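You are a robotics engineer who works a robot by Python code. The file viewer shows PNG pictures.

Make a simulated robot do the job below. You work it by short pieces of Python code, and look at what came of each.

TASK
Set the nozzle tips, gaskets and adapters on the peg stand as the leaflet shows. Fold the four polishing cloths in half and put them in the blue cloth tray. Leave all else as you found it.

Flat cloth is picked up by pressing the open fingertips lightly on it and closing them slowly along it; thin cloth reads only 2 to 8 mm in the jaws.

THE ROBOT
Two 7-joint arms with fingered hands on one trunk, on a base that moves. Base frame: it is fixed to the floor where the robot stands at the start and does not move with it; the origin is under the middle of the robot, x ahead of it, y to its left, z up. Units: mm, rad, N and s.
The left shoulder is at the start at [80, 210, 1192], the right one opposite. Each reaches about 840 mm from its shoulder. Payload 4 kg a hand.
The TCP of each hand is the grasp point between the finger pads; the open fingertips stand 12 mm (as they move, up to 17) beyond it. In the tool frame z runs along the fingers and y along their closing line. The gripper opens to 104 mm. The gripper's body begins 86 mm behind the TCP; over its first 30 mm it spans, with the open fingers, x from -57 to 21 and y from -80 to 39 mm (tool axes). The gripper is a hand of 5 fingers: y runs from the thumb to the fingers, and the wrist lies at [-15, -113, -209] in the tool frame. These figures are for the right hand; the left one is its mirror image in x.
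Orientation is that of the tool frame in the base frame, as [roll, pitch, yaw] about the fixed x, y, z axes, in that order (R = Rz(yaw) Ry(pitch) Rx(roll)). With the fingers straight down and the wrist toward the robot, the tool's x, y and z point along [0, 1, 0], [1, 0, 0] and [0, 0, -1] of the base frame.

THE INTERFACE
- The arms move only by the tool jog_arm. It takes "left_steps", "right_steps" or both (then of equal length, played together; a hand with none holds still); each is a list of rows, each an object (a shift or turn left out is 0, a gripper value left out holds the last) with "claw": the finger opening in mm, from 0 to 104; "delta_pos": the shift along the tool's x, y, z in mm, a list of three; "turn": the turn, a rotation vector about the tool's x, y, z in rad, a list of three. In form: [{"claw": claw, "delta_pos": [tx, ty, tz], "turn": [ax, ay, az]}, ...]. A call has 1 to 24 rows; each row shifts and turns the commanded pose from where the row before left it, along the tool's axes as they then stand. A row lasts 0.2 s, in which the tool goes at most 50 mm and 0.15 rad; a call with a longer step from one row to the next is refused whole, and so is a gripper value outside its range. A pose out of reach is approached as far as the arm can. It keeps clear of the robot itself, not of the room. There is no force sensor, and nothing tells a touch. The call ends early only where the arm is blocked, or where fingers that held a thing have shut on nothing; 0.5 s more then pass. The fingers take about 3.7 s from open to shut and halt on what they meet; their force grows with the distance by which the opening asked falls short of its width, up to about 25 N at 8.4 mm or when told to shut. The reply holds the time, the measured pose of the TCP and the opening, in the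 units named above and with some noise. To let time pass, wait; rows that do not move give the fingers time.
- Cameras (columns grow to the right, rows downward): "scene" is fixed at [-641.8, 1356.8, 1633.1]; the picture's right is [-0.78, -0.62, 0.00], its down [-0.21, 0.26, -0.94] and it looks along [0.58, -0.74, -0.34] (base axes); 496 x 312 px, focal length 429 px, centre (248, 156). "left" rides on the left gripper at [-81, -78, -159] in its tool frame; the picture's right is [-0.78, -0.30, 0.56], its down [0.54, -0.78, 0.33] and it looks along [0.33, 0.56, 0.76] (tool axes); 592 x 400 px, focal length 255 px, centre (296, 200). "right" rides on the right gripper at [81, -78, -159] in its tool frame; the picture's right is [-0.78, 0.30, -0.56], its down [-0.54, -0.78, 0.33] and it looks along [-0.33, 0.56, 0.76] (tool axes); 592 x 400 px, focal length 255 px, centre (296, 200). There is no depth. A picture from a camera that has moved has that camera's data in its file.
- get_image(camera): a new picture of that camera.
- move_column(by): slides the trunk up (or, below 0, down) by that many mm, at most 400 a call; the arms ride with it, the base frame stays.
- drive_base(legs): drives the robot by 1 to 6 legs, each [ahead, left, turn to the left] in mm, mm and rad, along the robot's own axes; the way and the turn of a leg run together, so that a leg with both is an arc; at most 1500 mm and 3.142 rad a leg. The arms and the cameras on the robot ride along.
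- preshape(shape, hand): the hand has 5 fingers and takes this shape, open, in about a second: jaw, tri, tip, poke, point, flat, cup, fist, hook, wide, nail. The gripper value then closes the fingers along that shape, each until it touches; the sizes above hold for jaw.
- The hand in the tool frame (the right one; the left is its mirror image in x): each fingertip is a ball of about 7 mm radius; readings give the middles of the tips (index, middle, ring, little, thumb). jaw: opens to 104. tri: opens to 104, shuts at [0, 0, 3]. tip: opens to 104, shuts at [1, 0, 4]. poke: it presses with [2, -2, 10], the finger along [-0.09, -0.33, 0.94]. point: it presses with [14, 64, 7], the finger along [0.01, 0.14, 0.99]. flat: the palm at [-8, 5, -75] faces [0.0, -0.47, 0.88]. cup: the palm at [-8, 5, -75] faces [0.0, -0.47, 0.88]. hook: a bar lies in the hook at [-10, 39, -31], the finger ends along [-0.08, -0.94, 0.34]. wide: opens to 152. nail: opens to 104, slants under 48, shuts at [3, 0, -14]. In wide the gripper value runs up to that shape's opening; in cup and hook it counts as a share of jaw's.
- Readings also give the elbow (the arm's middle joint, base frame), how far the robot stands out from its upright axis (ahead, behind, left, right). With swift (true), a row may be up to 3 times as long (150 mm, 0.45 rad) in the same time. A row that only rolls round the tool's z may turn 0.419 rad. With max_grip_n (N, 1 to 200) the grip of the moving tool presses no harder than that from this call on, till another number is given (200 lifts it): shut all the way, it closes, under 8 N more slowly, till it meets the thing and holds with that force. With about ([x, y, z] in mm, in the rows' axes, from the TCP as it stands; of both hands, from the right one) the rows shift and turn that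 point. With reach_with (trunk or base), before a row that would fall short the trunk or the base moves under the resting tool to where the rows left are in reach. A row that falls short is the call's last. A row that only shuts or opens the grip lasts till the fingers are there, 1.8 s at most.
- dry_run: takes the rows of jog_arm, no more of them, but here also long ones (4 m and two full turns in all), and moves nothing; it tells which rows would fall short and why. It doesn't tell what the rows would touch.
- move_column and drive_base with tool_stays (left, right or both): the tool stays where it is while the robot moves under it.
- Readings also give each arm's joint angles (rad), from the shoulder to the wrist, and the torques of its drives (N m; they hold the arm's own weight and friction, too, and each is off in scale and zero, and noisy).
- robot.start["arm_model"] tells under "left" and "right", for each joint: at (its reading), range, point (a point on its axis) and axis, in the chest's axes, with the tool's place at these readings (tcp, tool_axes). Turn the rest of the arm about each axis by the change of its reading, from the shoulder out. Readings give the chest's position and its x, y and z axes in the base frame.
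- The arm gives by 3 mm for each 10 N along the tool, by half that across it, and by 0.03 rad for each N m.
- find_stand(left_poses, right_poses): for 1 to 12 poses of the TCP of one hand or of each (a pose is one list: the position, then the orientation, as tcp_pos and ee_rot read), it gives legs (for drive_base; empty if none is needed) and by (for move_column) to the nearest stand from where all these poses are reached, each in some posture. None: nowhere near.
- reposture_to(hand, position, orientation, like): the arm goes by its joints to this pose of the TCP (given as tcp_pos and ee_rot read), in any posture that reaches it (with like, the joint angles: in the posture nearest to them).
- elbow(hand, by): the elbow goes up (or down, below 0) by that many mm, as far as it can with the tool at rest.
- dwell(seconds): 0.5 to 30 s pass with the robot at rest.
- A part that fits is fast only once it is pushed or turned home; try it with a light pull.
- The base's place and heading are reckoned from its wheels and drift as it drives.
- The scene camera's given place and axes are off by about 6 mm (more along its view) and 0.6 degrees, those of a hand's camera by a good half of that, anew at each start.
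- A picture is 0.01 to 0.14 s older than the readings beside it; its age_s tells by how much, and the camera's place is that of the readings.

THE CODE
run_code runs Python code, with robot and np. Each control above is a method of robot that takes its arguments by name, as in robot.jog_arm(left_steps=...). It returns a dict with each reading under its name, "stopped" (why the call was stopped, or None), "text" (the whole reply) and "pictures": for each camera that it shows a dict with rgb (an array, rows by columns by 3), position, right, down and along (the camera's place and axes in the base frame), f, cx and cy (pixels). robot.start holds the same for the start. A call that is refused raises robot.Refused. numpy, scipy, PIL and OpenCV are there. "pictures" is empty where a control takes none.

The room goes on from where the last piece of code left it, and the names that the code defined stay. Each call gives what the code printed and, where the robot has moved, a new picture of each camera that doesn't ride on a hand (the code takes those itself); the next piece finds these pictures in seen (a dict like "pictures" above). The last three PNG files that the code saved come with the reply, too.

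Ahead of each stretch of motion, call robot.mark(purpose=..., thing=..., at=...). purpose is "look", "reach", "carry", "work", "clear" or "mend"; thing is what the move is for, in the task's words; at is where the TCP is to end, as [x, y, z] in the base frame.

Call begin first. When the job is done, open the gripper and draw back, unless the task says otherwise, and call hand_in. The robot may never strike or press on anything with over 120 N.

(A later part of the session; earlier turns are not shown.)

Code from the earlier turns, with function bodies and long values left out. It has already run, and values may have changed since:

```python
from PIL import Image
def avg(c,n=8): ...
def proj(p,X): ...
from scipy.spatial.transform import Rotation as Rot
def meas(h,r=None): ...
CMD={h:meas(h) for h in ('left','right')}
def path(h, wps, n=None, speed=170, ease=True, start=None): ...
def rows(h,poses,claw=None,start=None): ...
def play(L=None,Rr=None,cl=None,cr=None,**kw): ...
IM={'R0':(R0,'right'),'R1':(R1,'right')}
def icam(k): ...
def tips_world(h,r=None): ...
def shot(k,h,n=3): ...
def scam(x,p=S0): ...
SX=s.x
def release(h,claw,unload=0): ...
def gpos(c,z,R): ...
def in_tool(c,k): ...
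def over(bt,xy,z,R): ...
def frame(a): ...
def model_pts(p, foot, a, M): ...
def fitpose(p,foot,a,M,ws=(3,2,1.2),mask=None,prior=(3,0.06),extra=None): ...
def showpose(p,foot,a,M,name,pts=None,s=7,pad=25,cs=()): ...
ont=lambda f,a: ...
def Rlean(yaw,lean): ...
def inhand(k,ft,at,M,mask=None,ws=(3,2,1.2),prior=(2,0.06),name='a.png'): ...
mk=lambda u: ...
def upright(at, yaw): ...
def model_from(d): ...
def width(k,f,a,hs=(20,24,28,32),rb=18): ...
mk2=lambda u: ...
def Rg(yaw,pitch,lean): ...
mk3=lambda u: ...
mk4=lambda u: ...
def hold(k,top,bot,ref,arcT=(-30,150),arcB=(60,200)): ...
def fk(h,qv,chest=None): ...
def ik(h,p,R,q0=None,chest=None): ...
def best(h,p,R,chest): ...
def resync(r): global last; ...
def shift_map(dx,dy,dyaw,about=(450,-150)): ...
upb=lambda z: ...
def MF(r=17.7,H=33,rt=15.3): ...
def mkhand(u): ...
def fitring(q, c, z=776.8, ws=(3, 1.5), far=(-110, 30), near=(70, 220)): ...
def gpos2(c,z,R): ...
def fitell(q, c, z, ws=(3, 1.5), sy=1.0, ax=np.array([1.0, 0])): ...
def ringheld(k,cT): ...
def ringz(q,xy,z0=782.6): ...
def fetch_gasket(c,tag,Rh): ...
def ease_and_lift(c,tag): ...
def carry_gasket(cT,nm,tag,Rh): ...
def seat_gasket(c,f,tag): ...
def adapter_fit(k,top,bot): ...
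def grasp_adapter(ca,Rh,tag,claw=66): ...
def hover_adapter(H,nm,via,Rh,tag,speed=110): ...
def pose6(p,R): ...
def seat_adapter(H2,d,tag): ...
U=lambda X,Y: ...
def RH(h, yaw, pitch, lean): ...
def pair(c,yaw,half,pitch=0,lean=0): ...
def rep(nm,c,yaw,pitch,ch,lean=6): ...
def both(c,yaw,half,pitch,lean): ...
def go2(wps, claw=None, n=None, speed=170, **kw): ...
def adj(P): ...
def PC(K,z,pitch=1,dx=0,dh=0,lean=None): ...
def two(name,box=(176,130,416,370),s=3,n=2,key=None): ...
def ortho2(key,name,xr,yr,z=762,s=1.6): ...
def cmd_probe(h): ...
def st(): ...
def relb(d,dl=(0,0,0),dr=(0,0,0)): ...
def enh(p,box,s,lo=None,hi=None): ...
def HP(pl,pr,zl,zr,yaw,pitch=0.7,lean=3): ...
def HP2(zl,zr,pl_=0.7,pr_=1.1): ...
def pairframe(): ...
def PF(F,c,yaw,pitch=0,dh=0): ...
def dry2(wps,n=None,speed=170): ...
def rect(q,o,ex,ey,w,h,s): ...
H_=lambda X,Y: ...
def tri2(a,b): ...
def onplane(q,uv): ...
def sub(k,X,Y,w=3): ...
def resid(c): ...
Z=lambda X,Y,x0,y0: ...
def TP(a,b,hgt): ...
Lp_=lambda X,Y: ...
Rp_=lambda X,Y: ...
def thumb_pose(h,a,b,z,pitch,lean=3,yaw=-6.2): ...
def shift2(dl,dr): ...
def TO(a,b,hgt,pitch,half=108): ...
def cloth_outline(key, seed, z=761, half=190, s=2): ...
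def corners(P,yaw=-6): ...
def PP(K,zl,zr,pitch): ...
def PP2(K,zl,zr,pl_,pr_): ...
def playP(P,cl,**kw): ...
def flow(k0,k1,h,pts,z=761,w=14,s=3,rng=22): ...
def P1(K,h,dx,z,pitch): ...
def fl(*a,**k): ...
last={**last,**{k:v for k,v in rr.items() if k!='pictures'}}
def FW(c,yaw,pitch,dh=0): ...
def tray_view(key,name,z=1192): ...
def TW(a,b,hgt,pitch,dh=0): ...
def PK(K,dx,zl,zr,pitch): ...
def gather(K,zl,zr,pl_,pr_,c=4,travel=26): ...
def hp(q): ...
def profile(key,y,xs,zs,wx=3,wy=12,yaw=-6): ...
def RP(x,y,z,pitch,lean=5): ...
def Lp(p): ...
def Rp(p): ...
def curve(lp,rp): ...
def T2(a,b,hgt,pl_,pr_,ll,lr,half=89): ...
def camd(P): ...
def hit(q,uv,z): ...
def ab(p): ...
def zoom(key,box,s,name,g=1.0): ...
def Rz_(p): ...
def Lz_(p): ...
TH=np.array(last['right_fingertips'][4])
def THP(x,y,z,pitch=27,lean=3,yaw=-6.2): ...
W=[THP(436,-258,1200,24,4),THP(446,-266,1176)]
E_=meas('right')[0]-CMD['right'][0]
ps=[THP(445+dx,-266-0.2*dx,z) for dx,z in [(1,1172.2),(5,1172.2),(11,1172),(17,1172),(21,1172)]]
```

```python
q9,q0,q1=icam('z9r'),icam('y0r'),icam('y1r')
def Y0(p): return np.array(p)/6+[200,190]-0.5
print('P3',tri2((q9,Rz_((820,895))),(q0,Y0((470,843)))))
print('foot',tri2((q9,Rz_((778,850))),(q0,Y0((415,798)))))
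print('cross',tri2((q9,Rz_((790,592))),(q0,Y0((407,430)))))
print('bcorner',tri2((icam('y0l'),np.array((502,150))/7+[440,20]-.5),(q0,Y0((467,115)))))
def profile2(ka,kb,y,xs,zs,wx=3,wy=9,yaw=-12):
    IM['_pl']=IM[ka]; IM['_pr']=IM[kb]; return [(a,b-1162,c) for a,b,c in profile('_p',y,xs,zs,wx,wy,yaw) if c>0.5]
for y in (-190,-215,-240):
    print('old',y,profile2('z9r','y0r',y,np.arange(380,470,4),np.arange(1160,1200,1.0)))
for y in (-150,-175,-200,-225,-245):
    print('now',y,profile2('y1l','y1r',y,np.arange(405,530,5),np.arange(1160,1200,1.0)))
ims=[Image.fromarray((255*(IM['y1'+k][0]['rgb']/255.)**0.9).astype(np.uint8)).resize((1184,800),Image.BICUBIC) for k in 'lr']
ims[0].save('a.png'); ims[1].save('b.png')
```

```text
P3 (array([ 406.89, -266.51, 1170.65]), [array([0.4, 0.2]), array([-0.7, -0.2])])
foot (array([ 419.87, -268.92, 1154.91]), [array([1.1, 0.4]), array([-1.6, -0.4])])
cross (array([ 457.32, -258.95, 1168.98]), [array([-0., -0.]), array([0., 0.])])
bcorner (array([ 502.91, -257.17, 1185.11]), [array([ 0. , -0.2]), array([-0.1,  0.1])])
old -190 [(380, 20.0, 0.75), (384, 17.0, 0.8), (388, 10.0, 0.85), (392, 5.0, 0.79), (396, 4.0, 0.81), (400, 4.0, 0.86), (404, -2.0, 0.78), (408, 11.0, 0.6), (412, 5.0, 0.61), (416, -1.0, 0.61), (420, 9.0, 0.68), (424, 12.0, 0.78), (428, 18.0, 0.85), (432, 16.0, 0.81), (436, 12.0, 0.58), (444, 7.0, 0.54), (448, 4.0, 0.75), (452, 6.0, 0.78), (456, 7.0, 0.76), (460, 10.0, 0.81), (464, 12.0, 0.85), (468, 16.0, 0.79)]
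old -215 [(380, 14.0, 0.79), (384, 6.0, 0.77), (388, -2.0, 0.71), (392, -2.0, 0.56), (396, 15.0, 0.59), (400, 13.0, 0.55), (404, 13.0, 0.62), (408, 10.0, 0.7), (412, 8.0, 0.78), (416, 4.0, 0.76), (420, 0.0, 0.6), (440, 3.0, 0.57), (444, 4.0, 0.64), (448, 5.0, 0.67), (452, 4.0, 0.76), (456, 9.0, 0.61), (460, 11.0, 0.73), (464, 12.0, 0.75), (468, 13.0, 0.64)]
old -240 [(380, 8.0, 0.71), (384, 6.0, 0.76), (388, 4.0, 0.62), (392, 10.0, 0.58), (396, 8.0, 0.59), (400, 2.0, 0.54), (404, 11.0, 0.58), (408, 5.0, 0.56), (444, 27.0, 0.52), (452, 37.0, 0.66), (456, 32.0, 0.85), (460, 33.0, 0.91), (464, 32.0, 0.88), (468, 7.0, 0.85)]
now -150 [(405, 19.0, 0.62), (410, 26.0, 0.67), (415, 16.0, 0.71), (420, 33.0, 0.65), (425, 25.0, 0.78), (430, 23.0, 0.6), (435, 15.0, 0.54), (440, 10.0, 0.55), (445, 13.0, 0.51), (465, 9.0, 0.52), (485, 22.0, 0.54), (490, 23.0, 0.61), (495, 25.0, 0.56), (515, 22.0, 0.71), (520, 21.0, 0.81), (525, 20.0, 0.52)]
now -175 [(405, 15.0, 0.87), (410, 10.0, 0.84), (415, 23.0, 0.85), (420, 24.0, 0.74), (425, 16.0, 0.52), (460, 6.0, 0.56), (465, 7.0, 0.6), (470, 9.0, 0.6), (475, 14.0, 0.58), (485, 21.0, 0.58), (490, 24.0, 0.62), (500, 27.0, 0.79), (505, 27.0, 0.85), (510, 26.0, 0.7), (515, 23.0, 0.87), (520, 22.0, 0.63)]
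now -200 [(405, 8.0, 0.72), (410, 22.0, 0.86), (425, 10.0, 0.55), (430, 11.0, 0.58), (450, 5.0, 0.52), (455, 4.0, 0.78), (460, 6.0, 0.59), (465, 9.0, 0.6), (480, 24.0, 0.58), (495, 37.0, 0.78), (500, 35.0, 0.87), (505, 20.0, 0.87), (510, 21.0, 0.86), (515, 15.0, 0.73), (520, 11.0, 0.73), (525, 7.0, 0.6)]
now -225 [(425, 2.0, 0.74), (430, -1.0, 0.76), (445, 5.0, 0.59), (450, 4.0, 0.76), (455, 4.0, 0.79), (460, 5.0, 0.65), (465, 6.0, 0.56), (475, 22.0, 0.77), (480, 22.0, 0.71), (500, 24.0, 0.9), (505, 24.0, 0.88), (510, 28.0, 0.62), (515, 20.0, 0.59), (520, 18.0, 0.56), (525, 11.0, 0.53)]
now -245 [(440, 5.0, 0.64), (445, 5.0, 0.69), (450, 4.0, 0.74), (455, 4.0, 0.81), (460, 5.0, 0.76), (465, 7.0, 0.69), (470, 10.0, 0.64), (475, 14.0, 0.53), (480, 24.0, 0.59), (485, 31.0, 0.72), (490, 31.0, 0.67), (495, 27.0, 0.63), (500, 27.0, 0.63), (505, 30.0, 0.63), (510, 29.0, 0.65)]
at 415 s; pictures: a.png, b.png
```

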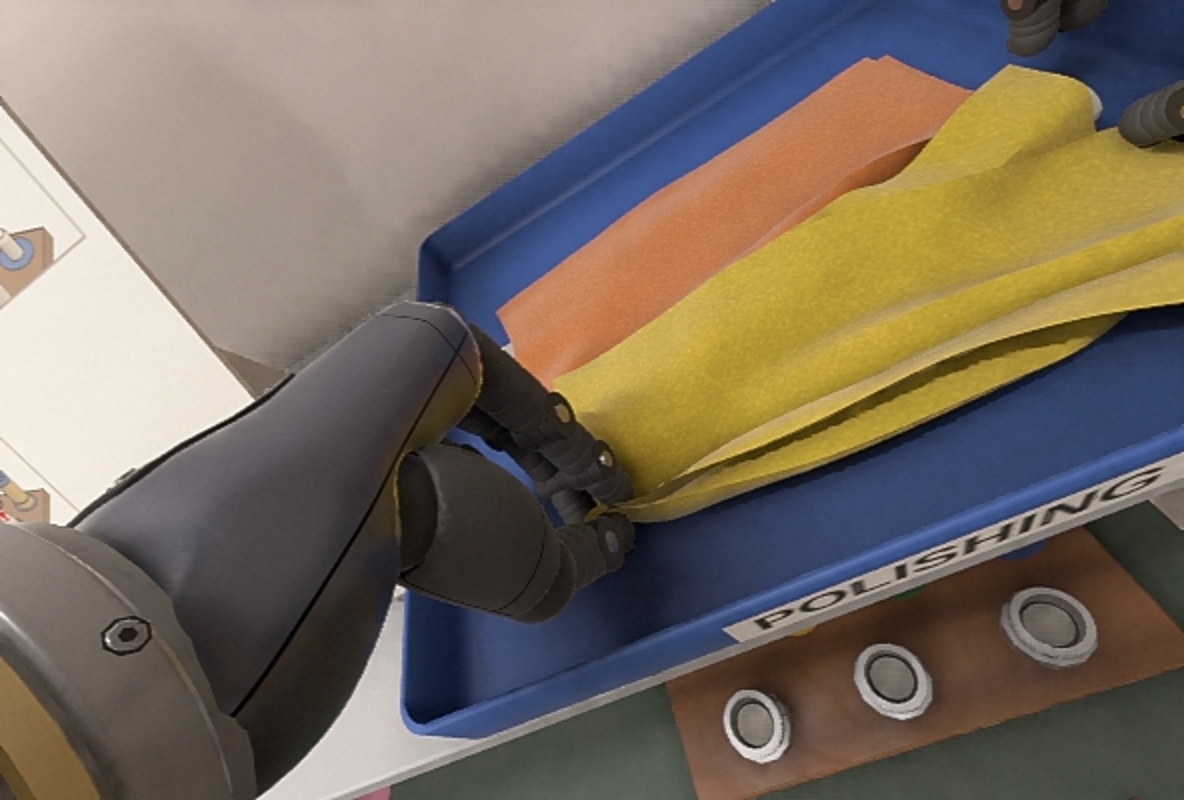

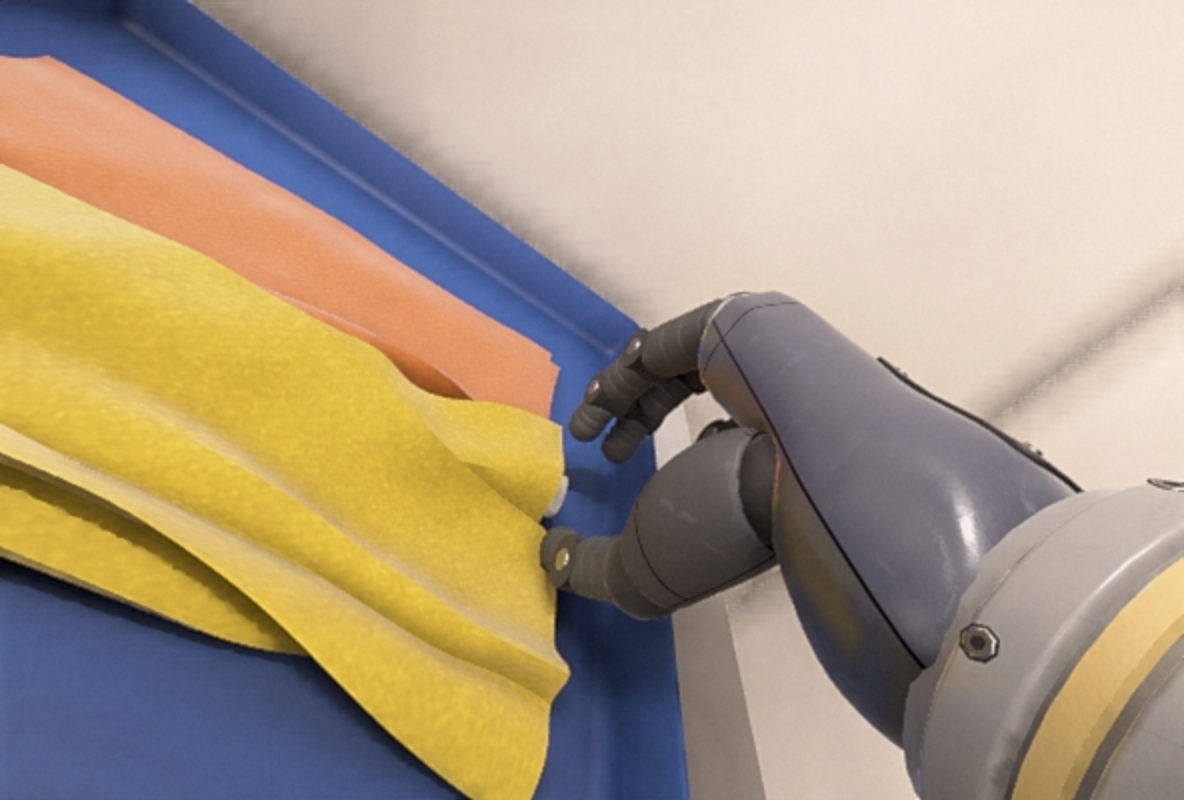

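```python
pl=CMD['left'][0].copy(); pr0,Rr0=CMD['right']
W=[{'left':(pl+[0,-1,8],CMD['left'][1]),'right':(pr0+[-4,1,22],Rr0)},
   {'left':(pl+[2,-11,72],RH('left',-6.2,8,9)),'right':(np.array([428.,-226,1228]),RH('right',-6.2,10,9))}]
for w in W: print(camd(w))
ok=dry2(W,8)
if ok:
    robot.mark(purpose='mend',thing='yellow polishing cloth',at=[428,-226,1228])
    L=path('left',[w['left'] for w in W],8); Rr=path('right',[w['right'] for w in W],8)
    r=play(L,Rr,None,[None,None,46,46,46,46,46,46])
    st()
    shot('y2l','left',5); shot('y2r','right',5)
    ims=[Image.fromarray((255*(IM['y2'+k][0]['rgb']/255.)**0.9).astype(np.uint8)).resize((1184,800),Image.BICUBIC) for k in 'lr']
    ims[0].save('a.png'); ims[1].save('b.png'); ortho2('y2','c.png',(360,580),(-320,-60),z=1170,s=3)
```

```text
[ -8. 100.  32.]
[14. 65. 32.]
8 every row is in reach

left tcp [ 448.5  -49.7 1256.1] err [0.1  1.25 0.1 ] roterr(mrad) [ 3. -4.  2.] grip 0.0 elbow [194.0, 243.0, 1287.0]
right tcp [ 427.4 -224.3 1228.2] err [-0.6  1.7  0.2] roterr(mrad) [ 3. -2.  3.] grip 46.4 elbow [50.0, -312.0, 1215.0]
t 416.9 stopped None chest [-130.2, 35.6, 1459.9]
left [0.1 1.2 0.1] [[447.3, -57.5, 1254.6], [448.0, -41.7, 1251.7], [435.6, -48.6, 1251.4]] [[-7.6, -0.6, 2.6], [8.4, -2.0, 2.9], [0.1, -13.5, 2.8]]
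right [-0.6  1.7  0.2] [[457.7, -217.6, 1230.5], [456.5, -236.6, 1228.0], [397.6, -220.6, 1219.7]] [[9.3, 29.4, 4.4], [-9.9, 29.7, 4.0], [0.0, -31.0, 3.1]]
at 417 s; pictures: scene, a.png, b.png, c.png
```

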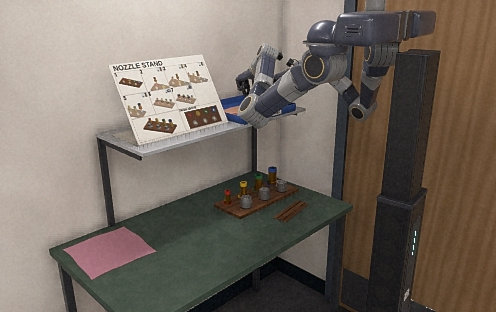

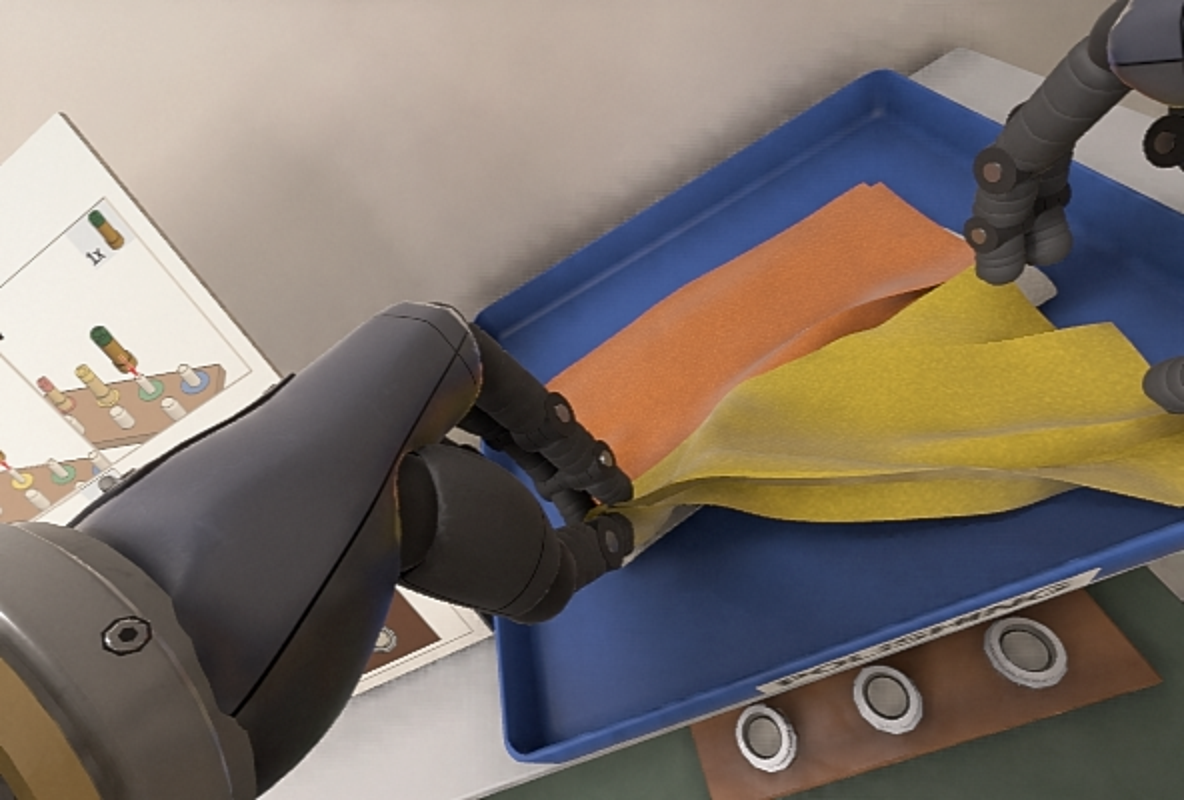

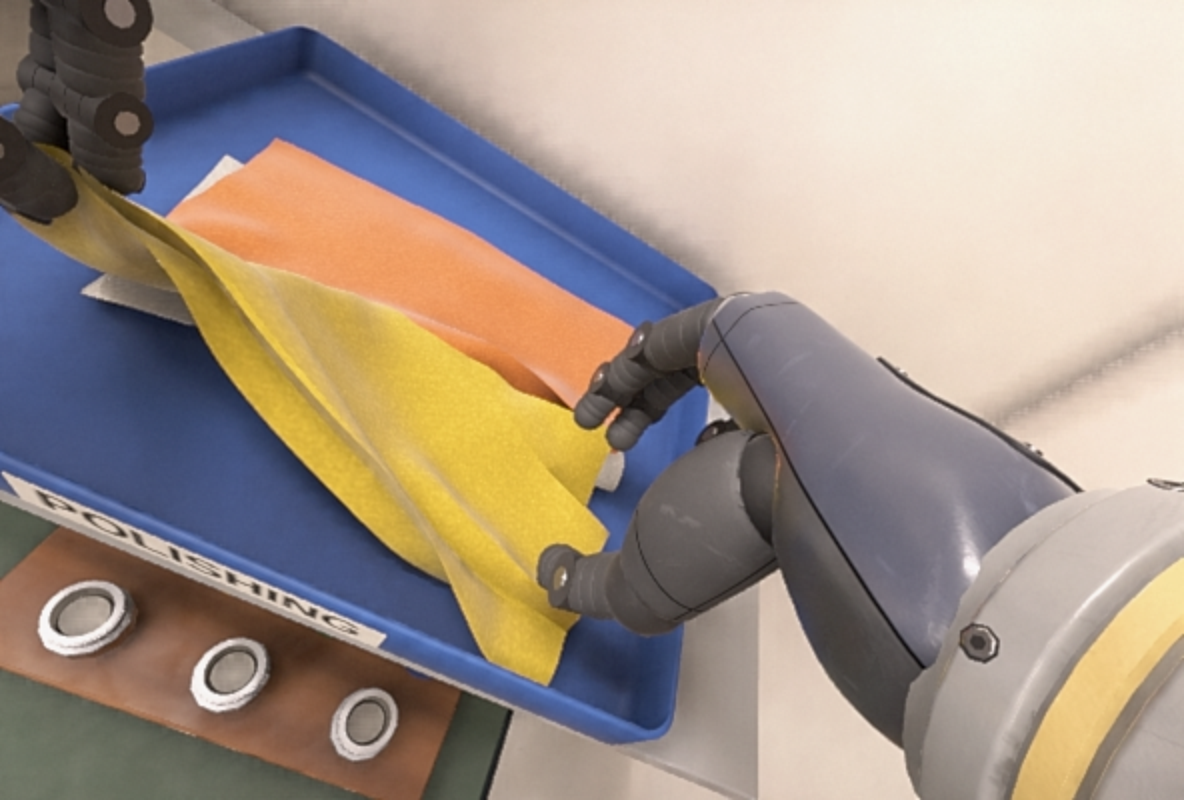

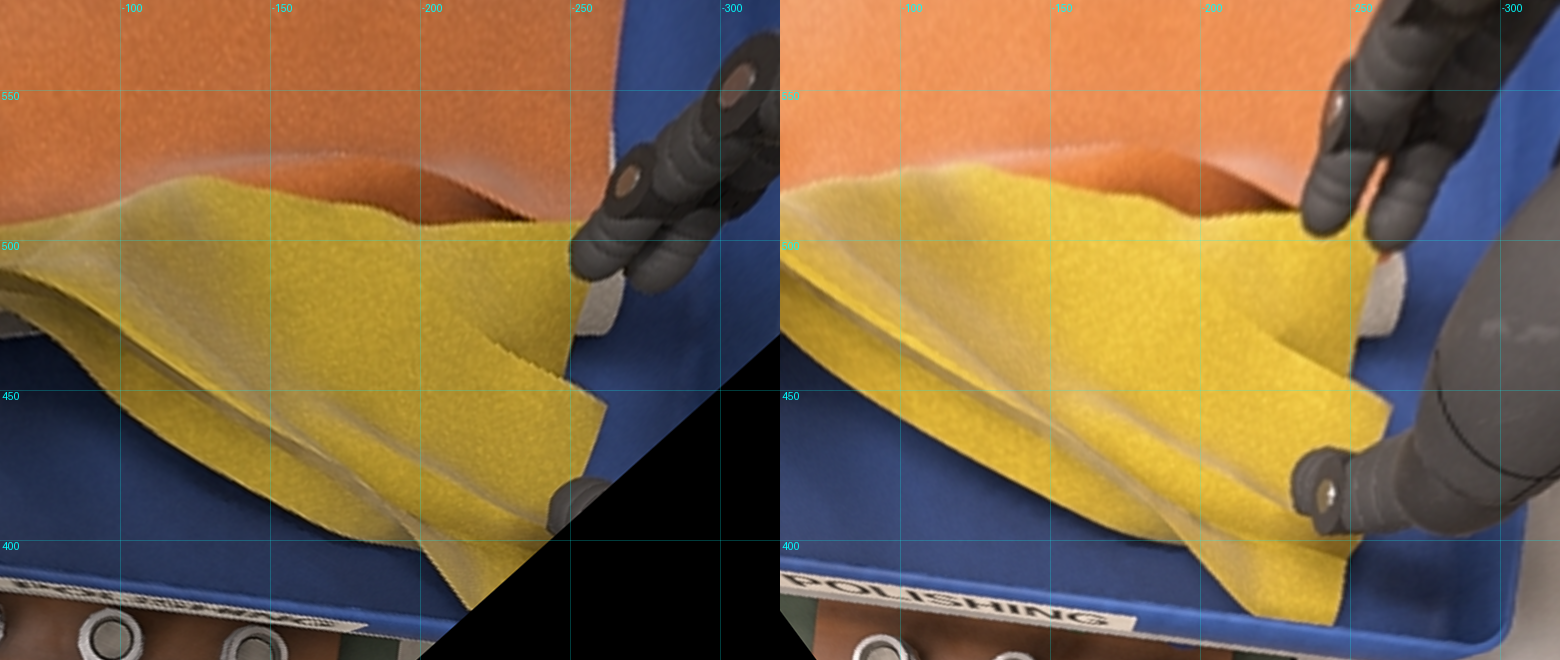

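```python
p=avg('scene',6)
Image.fromarray((255*(p['rgb']/255.)**0.6).astype(np.uint8)).crop((230,212,430,312)).resize((1400,700),Image.BICUBIC).save('a.png')
sc=scam(SX,p)
for uv in [(297,287),(340,308),(353,206),(49,247)]:
    print(uv,hit(sc,uv,0).round(),hit(sc,uv,760).round())
def tryp(Lp_,Rp_,n=12):
    d=robot.dry_run(left_steps=rows('left',path('left',[Lp_],n)),right_steps=rows('right',path('right',[Rp_],n))); return d['text'][:700]
for lean in (45,60,70):
  for pitch in (10,25):
    print(lean,pitch,tryp((np.array([425.,-50,1445]),RH('left',-6,25,0)),(np.array([425.,-135,1245]),RH('right',-6,pitch,lean))).split('left fingertips')[0])
print(robot.dry_run(right_steps=rows('right',path('right',[(np.array([425.,-135,1245]),RH('right',-6,10,65))],12))))
```

```text
(297, 287) [ 466. -528.    0.] [-52. 353. 760.]
(340, 308) [ 175. -515.   -0.] [-207.  360.  760.]
(353, 206) [  671. -1741.     0.] [  57. -293.  760.]
(49, 247) [2090.  158.    0.] [812. 718. 760.]
45 10 every row is in reach

45 25 every row is in reach

60 10 every row is in reach

60 25 every row is in reach

70 10 every row is in reach

70 25 every row is in reach

{'stopped': None, 'text': 'every row is in reach\nright fingertips at the last pose, as now bent (base frame): [[453.0, -129.0, 1257.0], [455.0, -137.0, 1240.0], [411.0, -193.0, 1244.0], [410.0, -204.0, 1237.0], [394.0, -128.0, 1238.0]]', 'every row is in reach': '', 'right fingertips at the last pose, as now bent (base frame)': [[453.0, -129.0, 1257.0], [455.0, -137.0, 1240.0], [411.0, -193.0, 1244.0], [410.0, -204.0, 1237.0], [394.0, -128.0, 1238.0]], 'pictures': {}}
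at 417 s; pictures: scene, a.png
```

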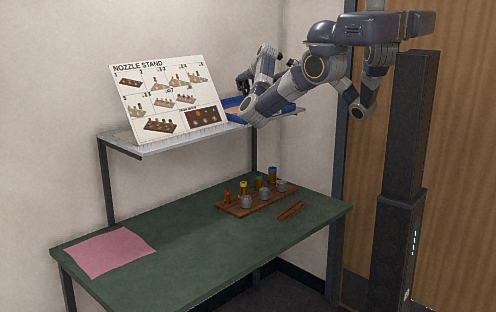

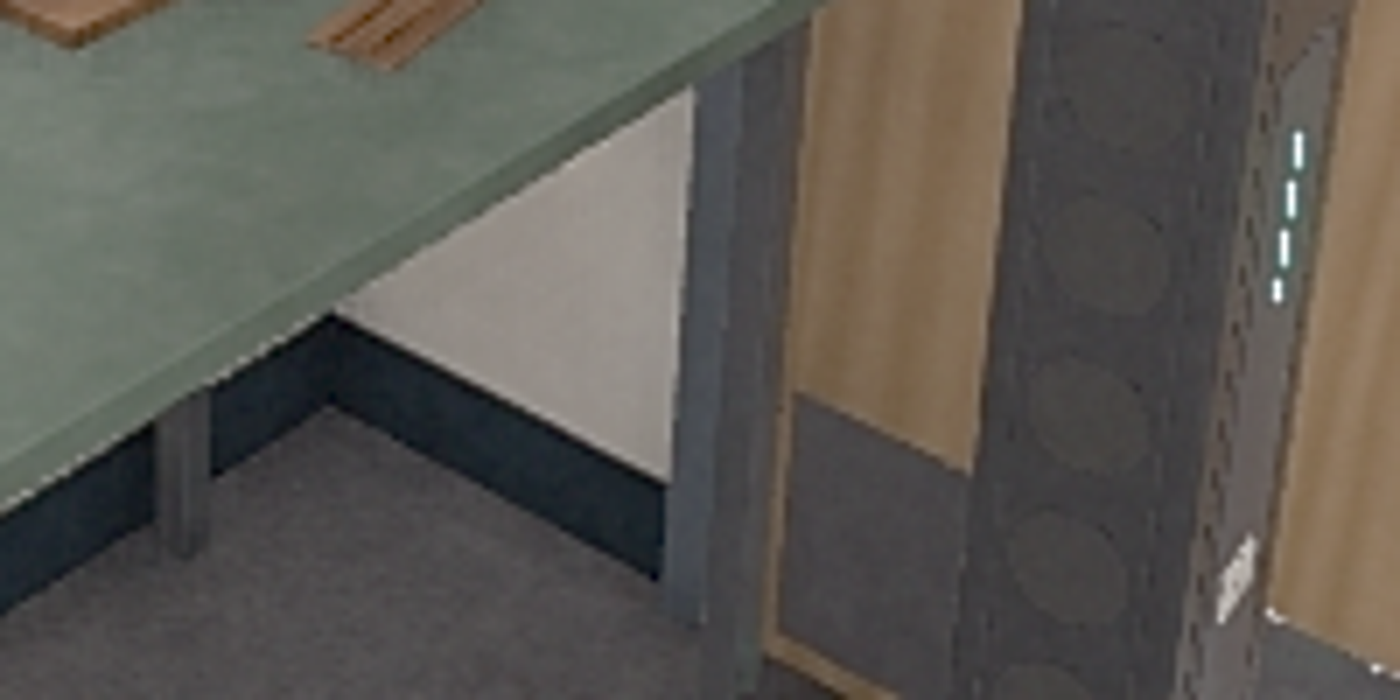

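```python
print(hit(sc,(277.1,269.9),0).round(),hit(sc,(324.3,295.1),0).round())
W=[{'left':(np.array([440.,-52,1340]),RH('left',-6.2,15,5)),'right':(np.array([426.,-222,1246]),RH('right',-6.2,11,20))},
   {'left':(np.array([428.,-38,1448]),RH('left',-6.2,25,0)),'right':(np.array([424.,-190,1262]),RH('right',-6.2,12,45))}]
for w in W: print(camd(w))
ok=dry2(W,12)
if ok:
    robot.mark(purpose='mend',thing='yellow polishing cloth',at=[428,-38,1448])
    r=go2(W,None,12)
    st()
    shot('y3l','left',4); shot('y3r','right',4)
    ims=[Image.fromarray((255*(IM['y3'+k][0]['rgb']/255.)**0.9).astype(np.uint8)).resize((1184,800),Image.BICUBIC) for k in 'lr']
    ims[0].save('a.png'); ims[1].save('b.png')
    p=avg('scene',6); Image.fromarray(p['rgb'].astype(np.uint8)).crop((195,20,315,135)).resize((1080,1035),Image.BICUBIC).save('c.png')
```

```text
[ 660. -599.    0.] [ 299. -561.    0.]
[-3. 83. 75.]
[-25. 129. 147.]
12 every row is in reach

left tcp [ 427.8  -36.4 1448.6] err [-0.2  1.6  0.6] roterr(mrad) [ 3. -4.  1.] grip 0.0 elbow [237.0, 217.0, 1383.0]
right tcp [ 423.2 -188.4 1261.7] err [-0.8  1.6 -0.3] roterr(mrad) [-1.  2. -0.] grip 46.4 elbow [25.0, -291.0, 1196.0]
t 419.9 stopped None chest [-130.5, 35.5, 1460.6]
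left [-0.2  1.6  0.6] [[427.6, -44.0, 1446.0], [428.1, -28.0, 1445.1], [416.2, -35.7, 1440.2]] [[-7.6, -0.6, 2.6], [8.4, -2.0, 2.9], [-0.6, -14.1, 2.7]]
right [-0.8  1.6 -0.3] [[452.1, -181.8, 1271.1], [453.7, -195.9, 1258.2], [393.7, -183.0, 1253.2]] [[9.3, 29.4, 4.4], [-9.9, 29.7, 4.0], [0.0, -31.0, 3.1]]
at 422 s; pictures: scene, a.png, b.png, c.png
```

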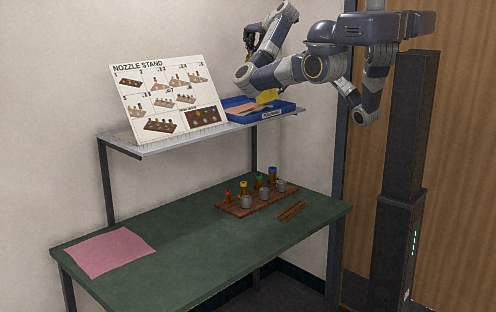

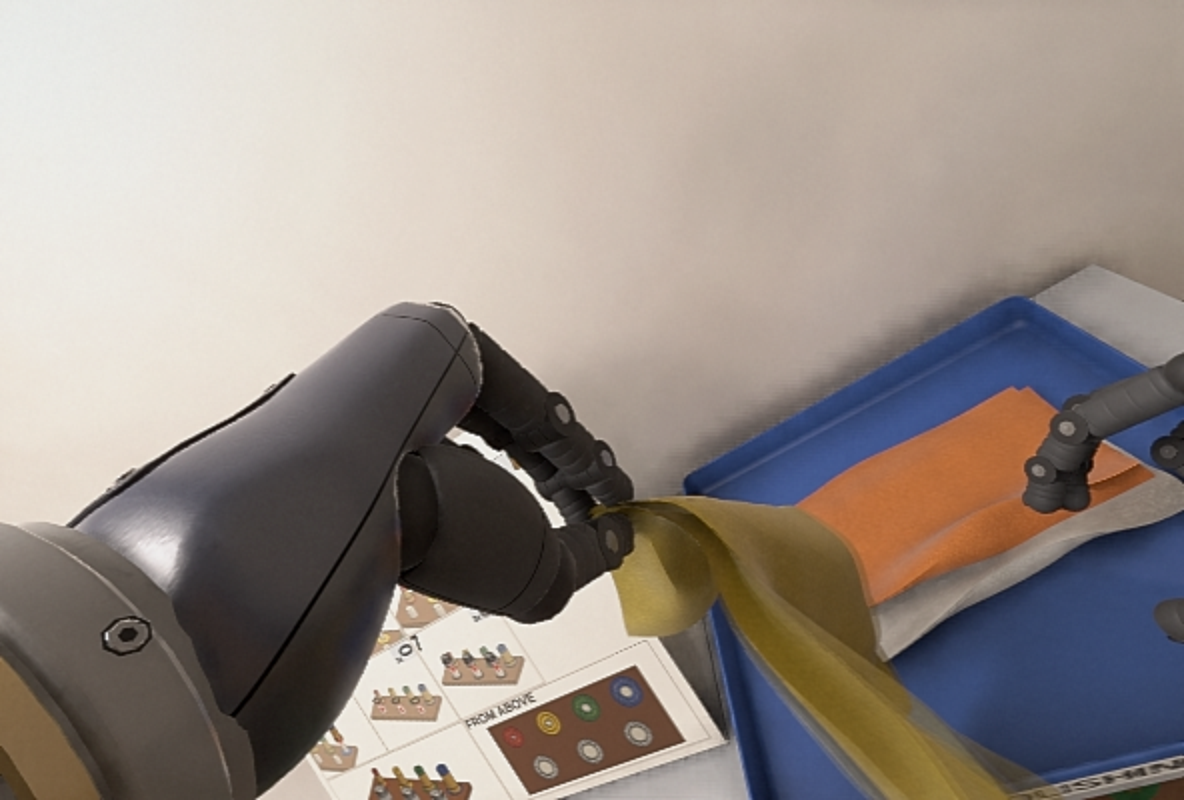

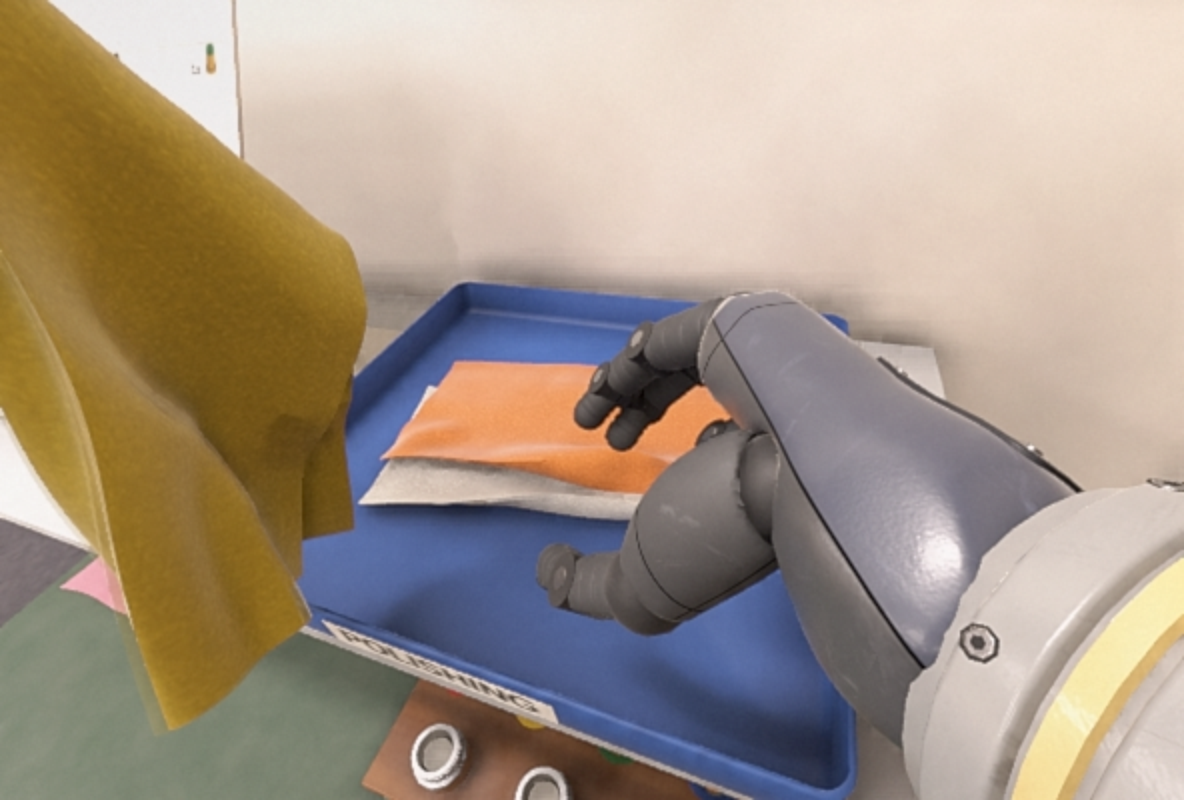

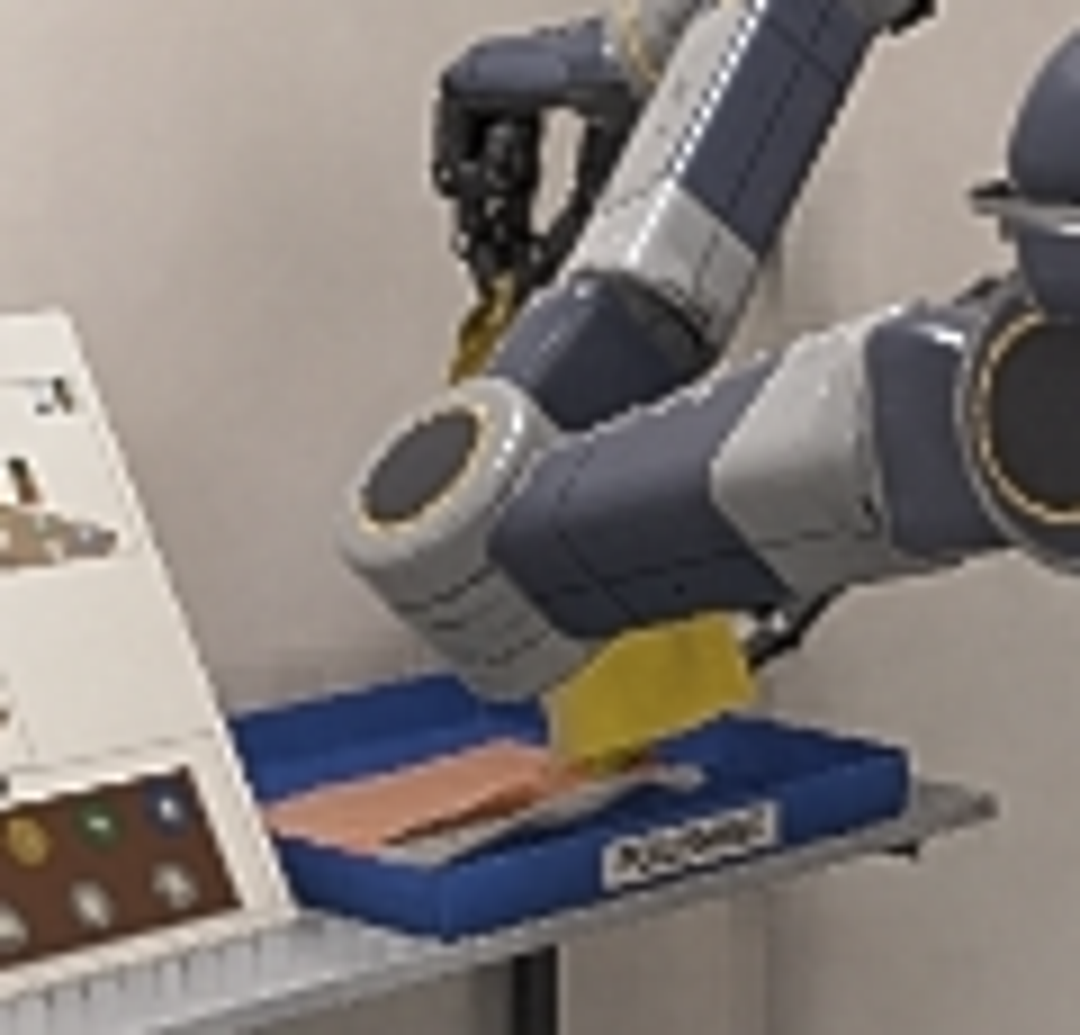

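```python
import time
time.sleep(2.0)
shot('y4l','left',4); shot('y4r','right',4)
ims=[Image.fromarray((255*(IM['y4'+k][0]['rgb']/255.)**0.7).astype(np.uint8)) for k in 'lr']
ims[0].crop((270,200,592,400)).resize((322*4,200*4),Image.BICUBIC).save('a.png'); ims[1].crop((0,0,340,400)).resize((340*3,400*3),Image.BICUBIC).save('b.png')
p=avg('scene',6); Image.fromarray(p['rgb'].astype(np.uint8)).crop((225,60,305,130)).resize((960,840),Image.BICUBIC).save('c.png')
print(icam('y4l')['position'],icam('y4r')['position'])
```

```text
[ 284.2  -102.77 1555.22] [ 304.06 -230.37 1410.54]
at 422 s; pictures: a.png, b.png, c.png
```

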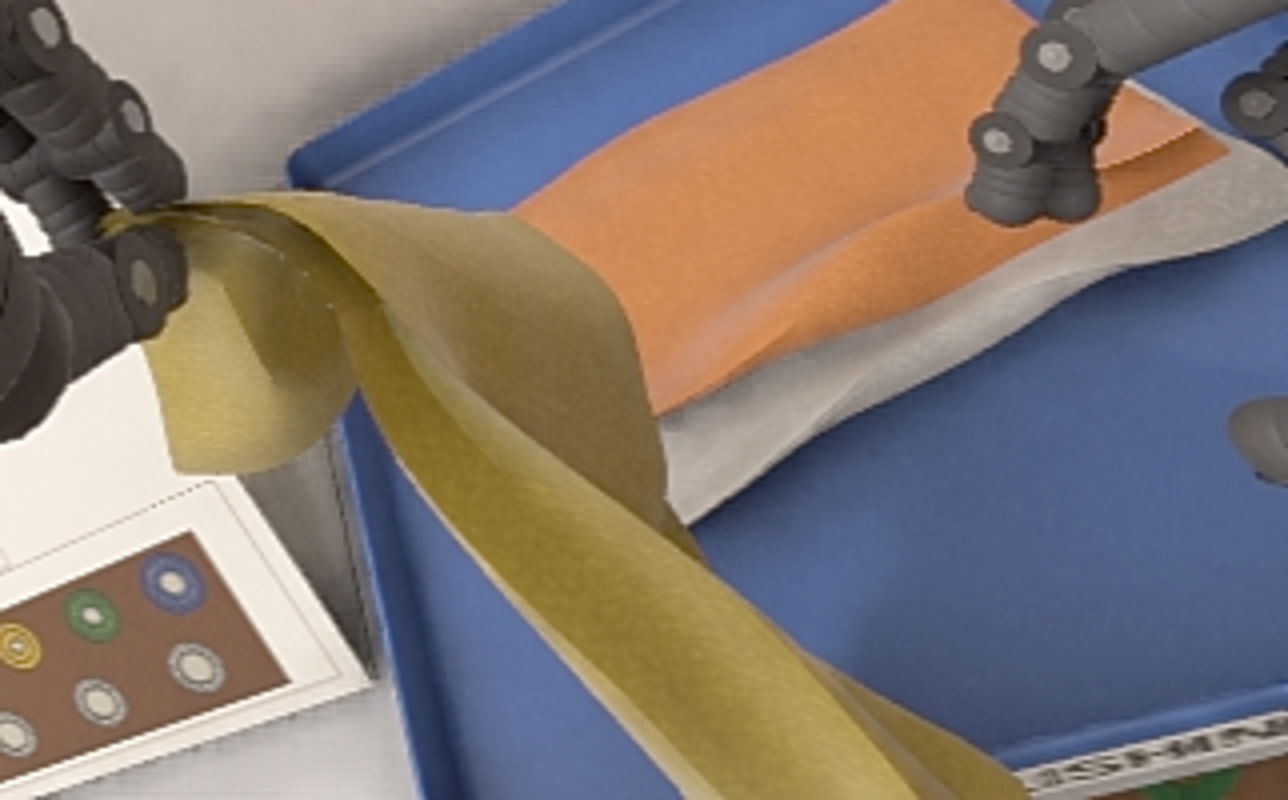

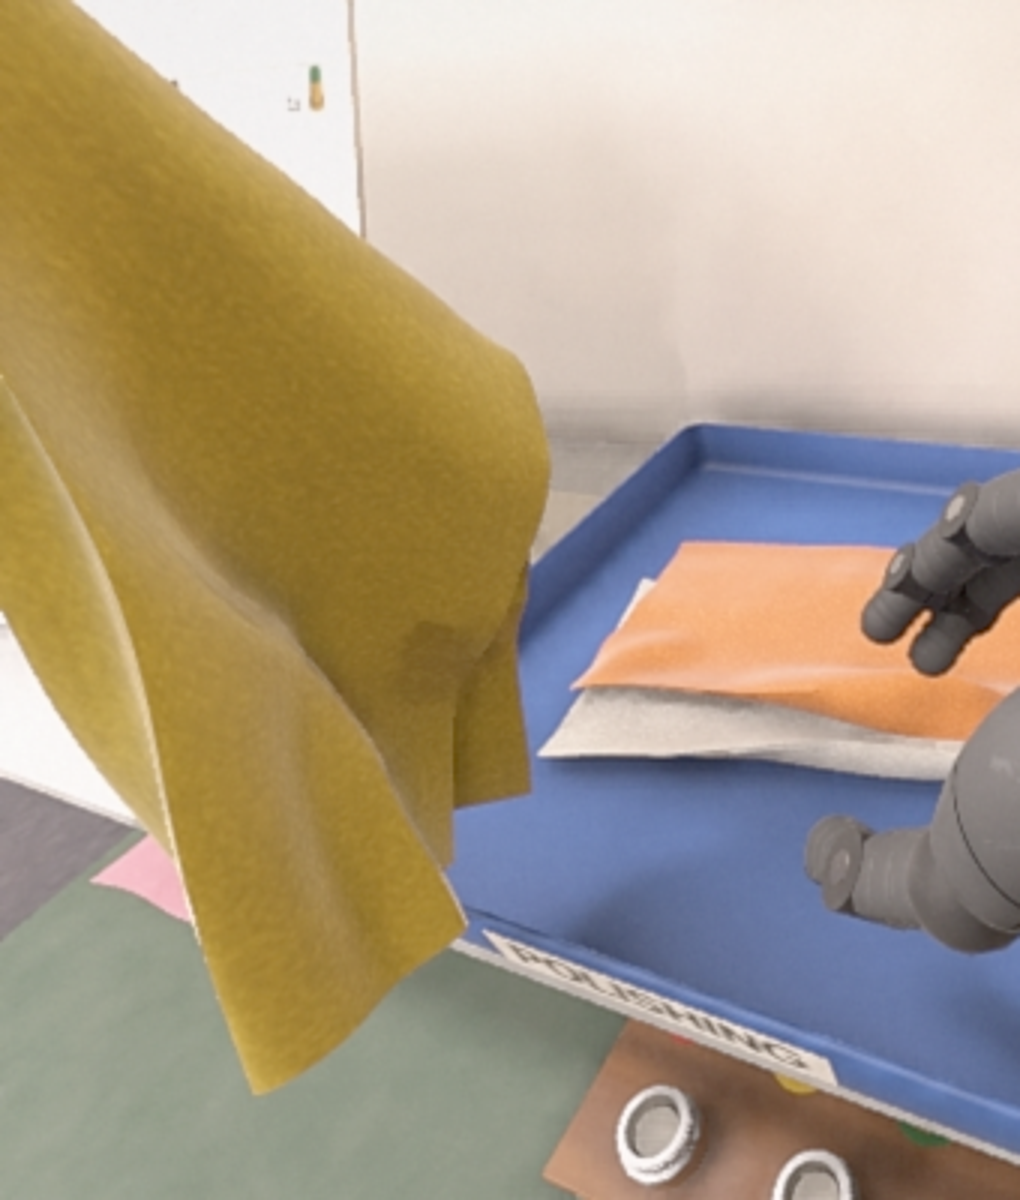

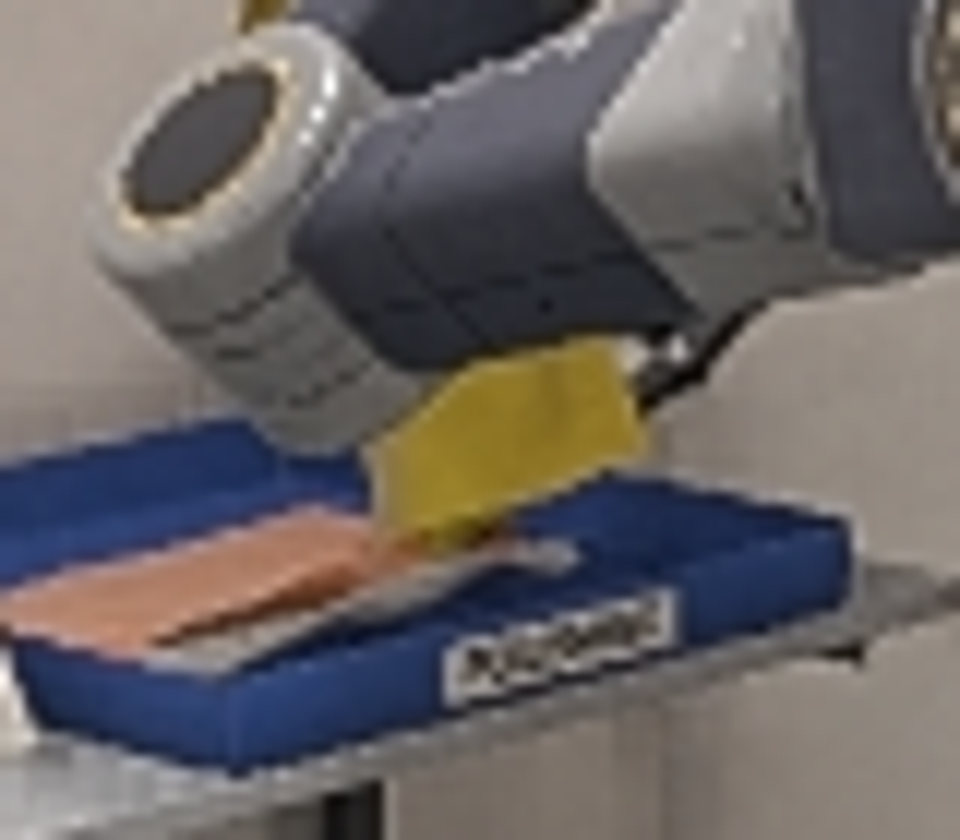

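```python
qr=icam('y4r'); ql=icam('y4l'); sc=scam(SX,p)
# offset of the scene frame against the told frame, from tray corners
def S_(u,v): return np.array([225+u/12-.5,60+v/12-.5])
for nm,uv,P_ in (('FL rim',S_(235,683),TP(-159,168,30)),('FR rim',S_(850,522),TP(-159,-168,30)),('RR rim',S_(612,472),TP(159,-168,30))):
    print(nm,uv.round(1),proj(sc,P_[None])[0].round(1))
print('thumbR',proj(sc,tips_world('right')[4][None])[0].round(1),S_(640,405))
def R3_(u,v): return np.array([u/3-.33,v/3-.33])
for nm,a,b in (('P2',S_(645,455),R3_(258,1093)),('botcorner',S_(388,538),R3_(530,792)),('topcorner',S_(445,555),R3_(452,865)),('topc2',S_(490,535),R3_(452,865)),('P3',S_(590,470),R3_(466,925))):
    print(nm,tri2((sc,a),(qr,b)))
def L4(u,v): return np.array([270+u/4-.375,200+v/4-.375])
def curve2(lp,rp):
    lp=np.array(lp,float); t=np.linspace(0,len(lp)-1,300); C=np.stack([np.interp(t,np.arange(len(lp)),lp[:,i]) for i in (0,1)],1)
    for b in rp:
        res=[tri2((ql,L4(*a)),(qr,R3_(*b))) for a in C]; e=[np.abs(r_[1]).sum() for r_ in res]; i=int(np.argmin(e))
        print('  ',b,C[i].round(),res[i][0].round(1),round(e[i],2))
print('R2'); curve2([(320,240),(385,305),(440,375),(520,435),(620,505),(700,568),(800,660),(915,795)],[(0,375),(70,510),(125,640),(155,760),(180,880),(215,980)])
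print('R1'); curve2([(340,330),(360,390),(410,475),(480,565),(580,670),(685,798)],[(0,608),(50,700),(110,785),(165,850)])
print('far'); curve2([(330,195),(510,212),(570,250),(620,300),(650,400),(668,500)],[(250,140),(400,260),(510,350),(545,440),(535,550)])
```

```text
FL rim [244.1 116.4] [246.7 115.9]
FR rim [295.3 103. ] [298.5 102.3]
RR rim [275.5  98.8] [248.3  92.7]
thumbR [278.8  91.8] [277.83  93.25]
P2 (array([ 325.93,  -82.18, 1253.36]), [array([0.4, 0.3]), array([ 0.1, -3.9])])
botcorner (array([ 422.09,  -64.02, 1214.26]), [array([0.4, 0.3]), array([-0.3, -2.1])])
topcorner (array([ 392.66,  -56.25, 1214.7 ]), [array([0.1, 0.1]), array([-0.1, -0.8])])
topc2 (array([ 385.05,  -67.23, 1223.28]), [array([-0.6, -0.5]), array([0.4, 3.7])])
P3 (array([ 363.63,  -97.77, 1242.89]), [array([-0.4, -0.3]), array([0.3, 3.1])])
R2
   (0, 375) [606. 495.] [ 379.6  -76.3 1375.8] 0.3
   (70, 510) [703. 571.] [ 371.8  -81.3 1357.5] 0.3
   (125, 640) [797. 657.] [ 363.1  -84.8 1338.6] 0.3
   (155, 760) [880. 754.] [ 353.3  -86.  1320.7] 0.7
   (180, 880) [915. 795.] [ 347.5  -85.5 1301.8] 29.9
   (215, 980) [915. 795.] [ 345.4  -85.1 1283.8] 68.5
R1
   (0, 608) [615. 712.] [ 366.2  -53.5 1339.8] 0.4
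   (50, 700) [669. 779.] [ 360.9  -53.1 1322.2] 0.0
   (110, 785) [685. 798.] [ 361.   -49.4 1300.9] 17.3
   (165, 850) [685. 798.] [ 363.2  -45.2 1280. ] 35.7
far
   (250, 140) [330. 195.] [ 454.2  -58.9 1393.2] 0.0
   (400, 260) [402. 202.] [ 468.6  -67.2 1364.5] 0.0
   (510, 350) [477. 209.] [ 478.3  -78.9 1337.6] 0.0
   (545, 440) [584. 264.] [ 461.4  -92.4 1319.8] 0.0
   (535, 550) [641. 370.] [ 445.7  -87.8 1294.5] 0.0
at 422 s; pictures: none, as the robot has not moved
```

```python
def RX(xa,dang):
    xa=np.array(xa,float); xa/=np.linalg.norm(xa); d=np.array([np.cos(np.radians(dang)),np.sin(np.radians(dang)),0]); z=d-xa*(d@xa); z/=np.linalg.norm(z); return np.stack([xa,np.cross(z,xa),z],1)
def Zr(a): return Rot.from_euler('z',a,degrees=True).as_matrix()
def reach(h,P,n=12):
    t=robot.dry_run(**{h+'_steps':rows(h,path(h,[P],n))})['text']; return 'ok' if 'every row is in reach' in t else t[:90].replace('\n',' ')
for pL in [(450,-40),(440,30),(400,110),(380,200)]:
    for psi in (30,50,70):
        for pit in (25,):
            D=psi+6.2; PL=(np.r_[pL,1448.],RH('left',psi,pit,0))
            pr=PL[0]+Zr(D)@np.array([-68,-35,-165.]); R=RX(Zr(D)@np.array([62,35,160.]),D-28)
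            print(pL,psi,'L:',reach('left',PL),'| R:',pr.round(),reach('right',(pr,R)))
print(last['left_joint_angles'] if 'left_joint_angles' in last else [k for k in last if 'left' in k])
print([(j['range']) for j in robot.start['arm_model']['left']['joints']] if 'joints' in robot.start['arm_model']['left'] else robot.start['arm_model']['left'].keys())
```

```text
(450, -40) 30 L: ok | R: [ 416. -108. 1283.] ok
(450, -40) 50 L: ok | R: [ 441. -116. 1283.] ok
(450, -40) 70 L: left hand would fall short: row 10, 11 (row 10: the arm is stretched; short by 1.0 mm and  | R: [ 468. -114. 1283.] ok
(440, 30) 30 L: ok | R: [ 406.  -38. 1283.] ok
(440, 30) 50 L: ok | R: [ 431.  -46. 1283.] ok
(440, 30) 70 L: ok | R: [ 458.  -44. 1283.] ok
(400, 110) 30 L: ok | R: [ 366.   42. 1283.] ok
(400, 110) 50 L: ok | R: [ 391.   34. 1283.] ok
(400, 110) 70 L: ok | R: [ 418.   36. 1283.] ok
(380, 200) 30 L: ok | R: [ 346.  132. 1283.] ok
(380, 200) 50 L: ok | R: [ 371.  124. 1283.] ok
(380, 200) 70 L: ok | R: [ 398.  126. 1283.] ok
['left_tcp_pos', 'left_ee_rot', 'left_grip_width', 'left_shape', 'left_fingertips', 'left_joint angles', 'left_joint torques', 'left_elbow', 'trunk travel left (down, up)', "left joints allow a turn about the tool's z of", 'stopped in row 5 (left hand)']
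dict_keys(['at', 'range', 'point', 'axis', 'slides', 'tcp', 'tool_axes'])
at 422 s; pictures: scene
```

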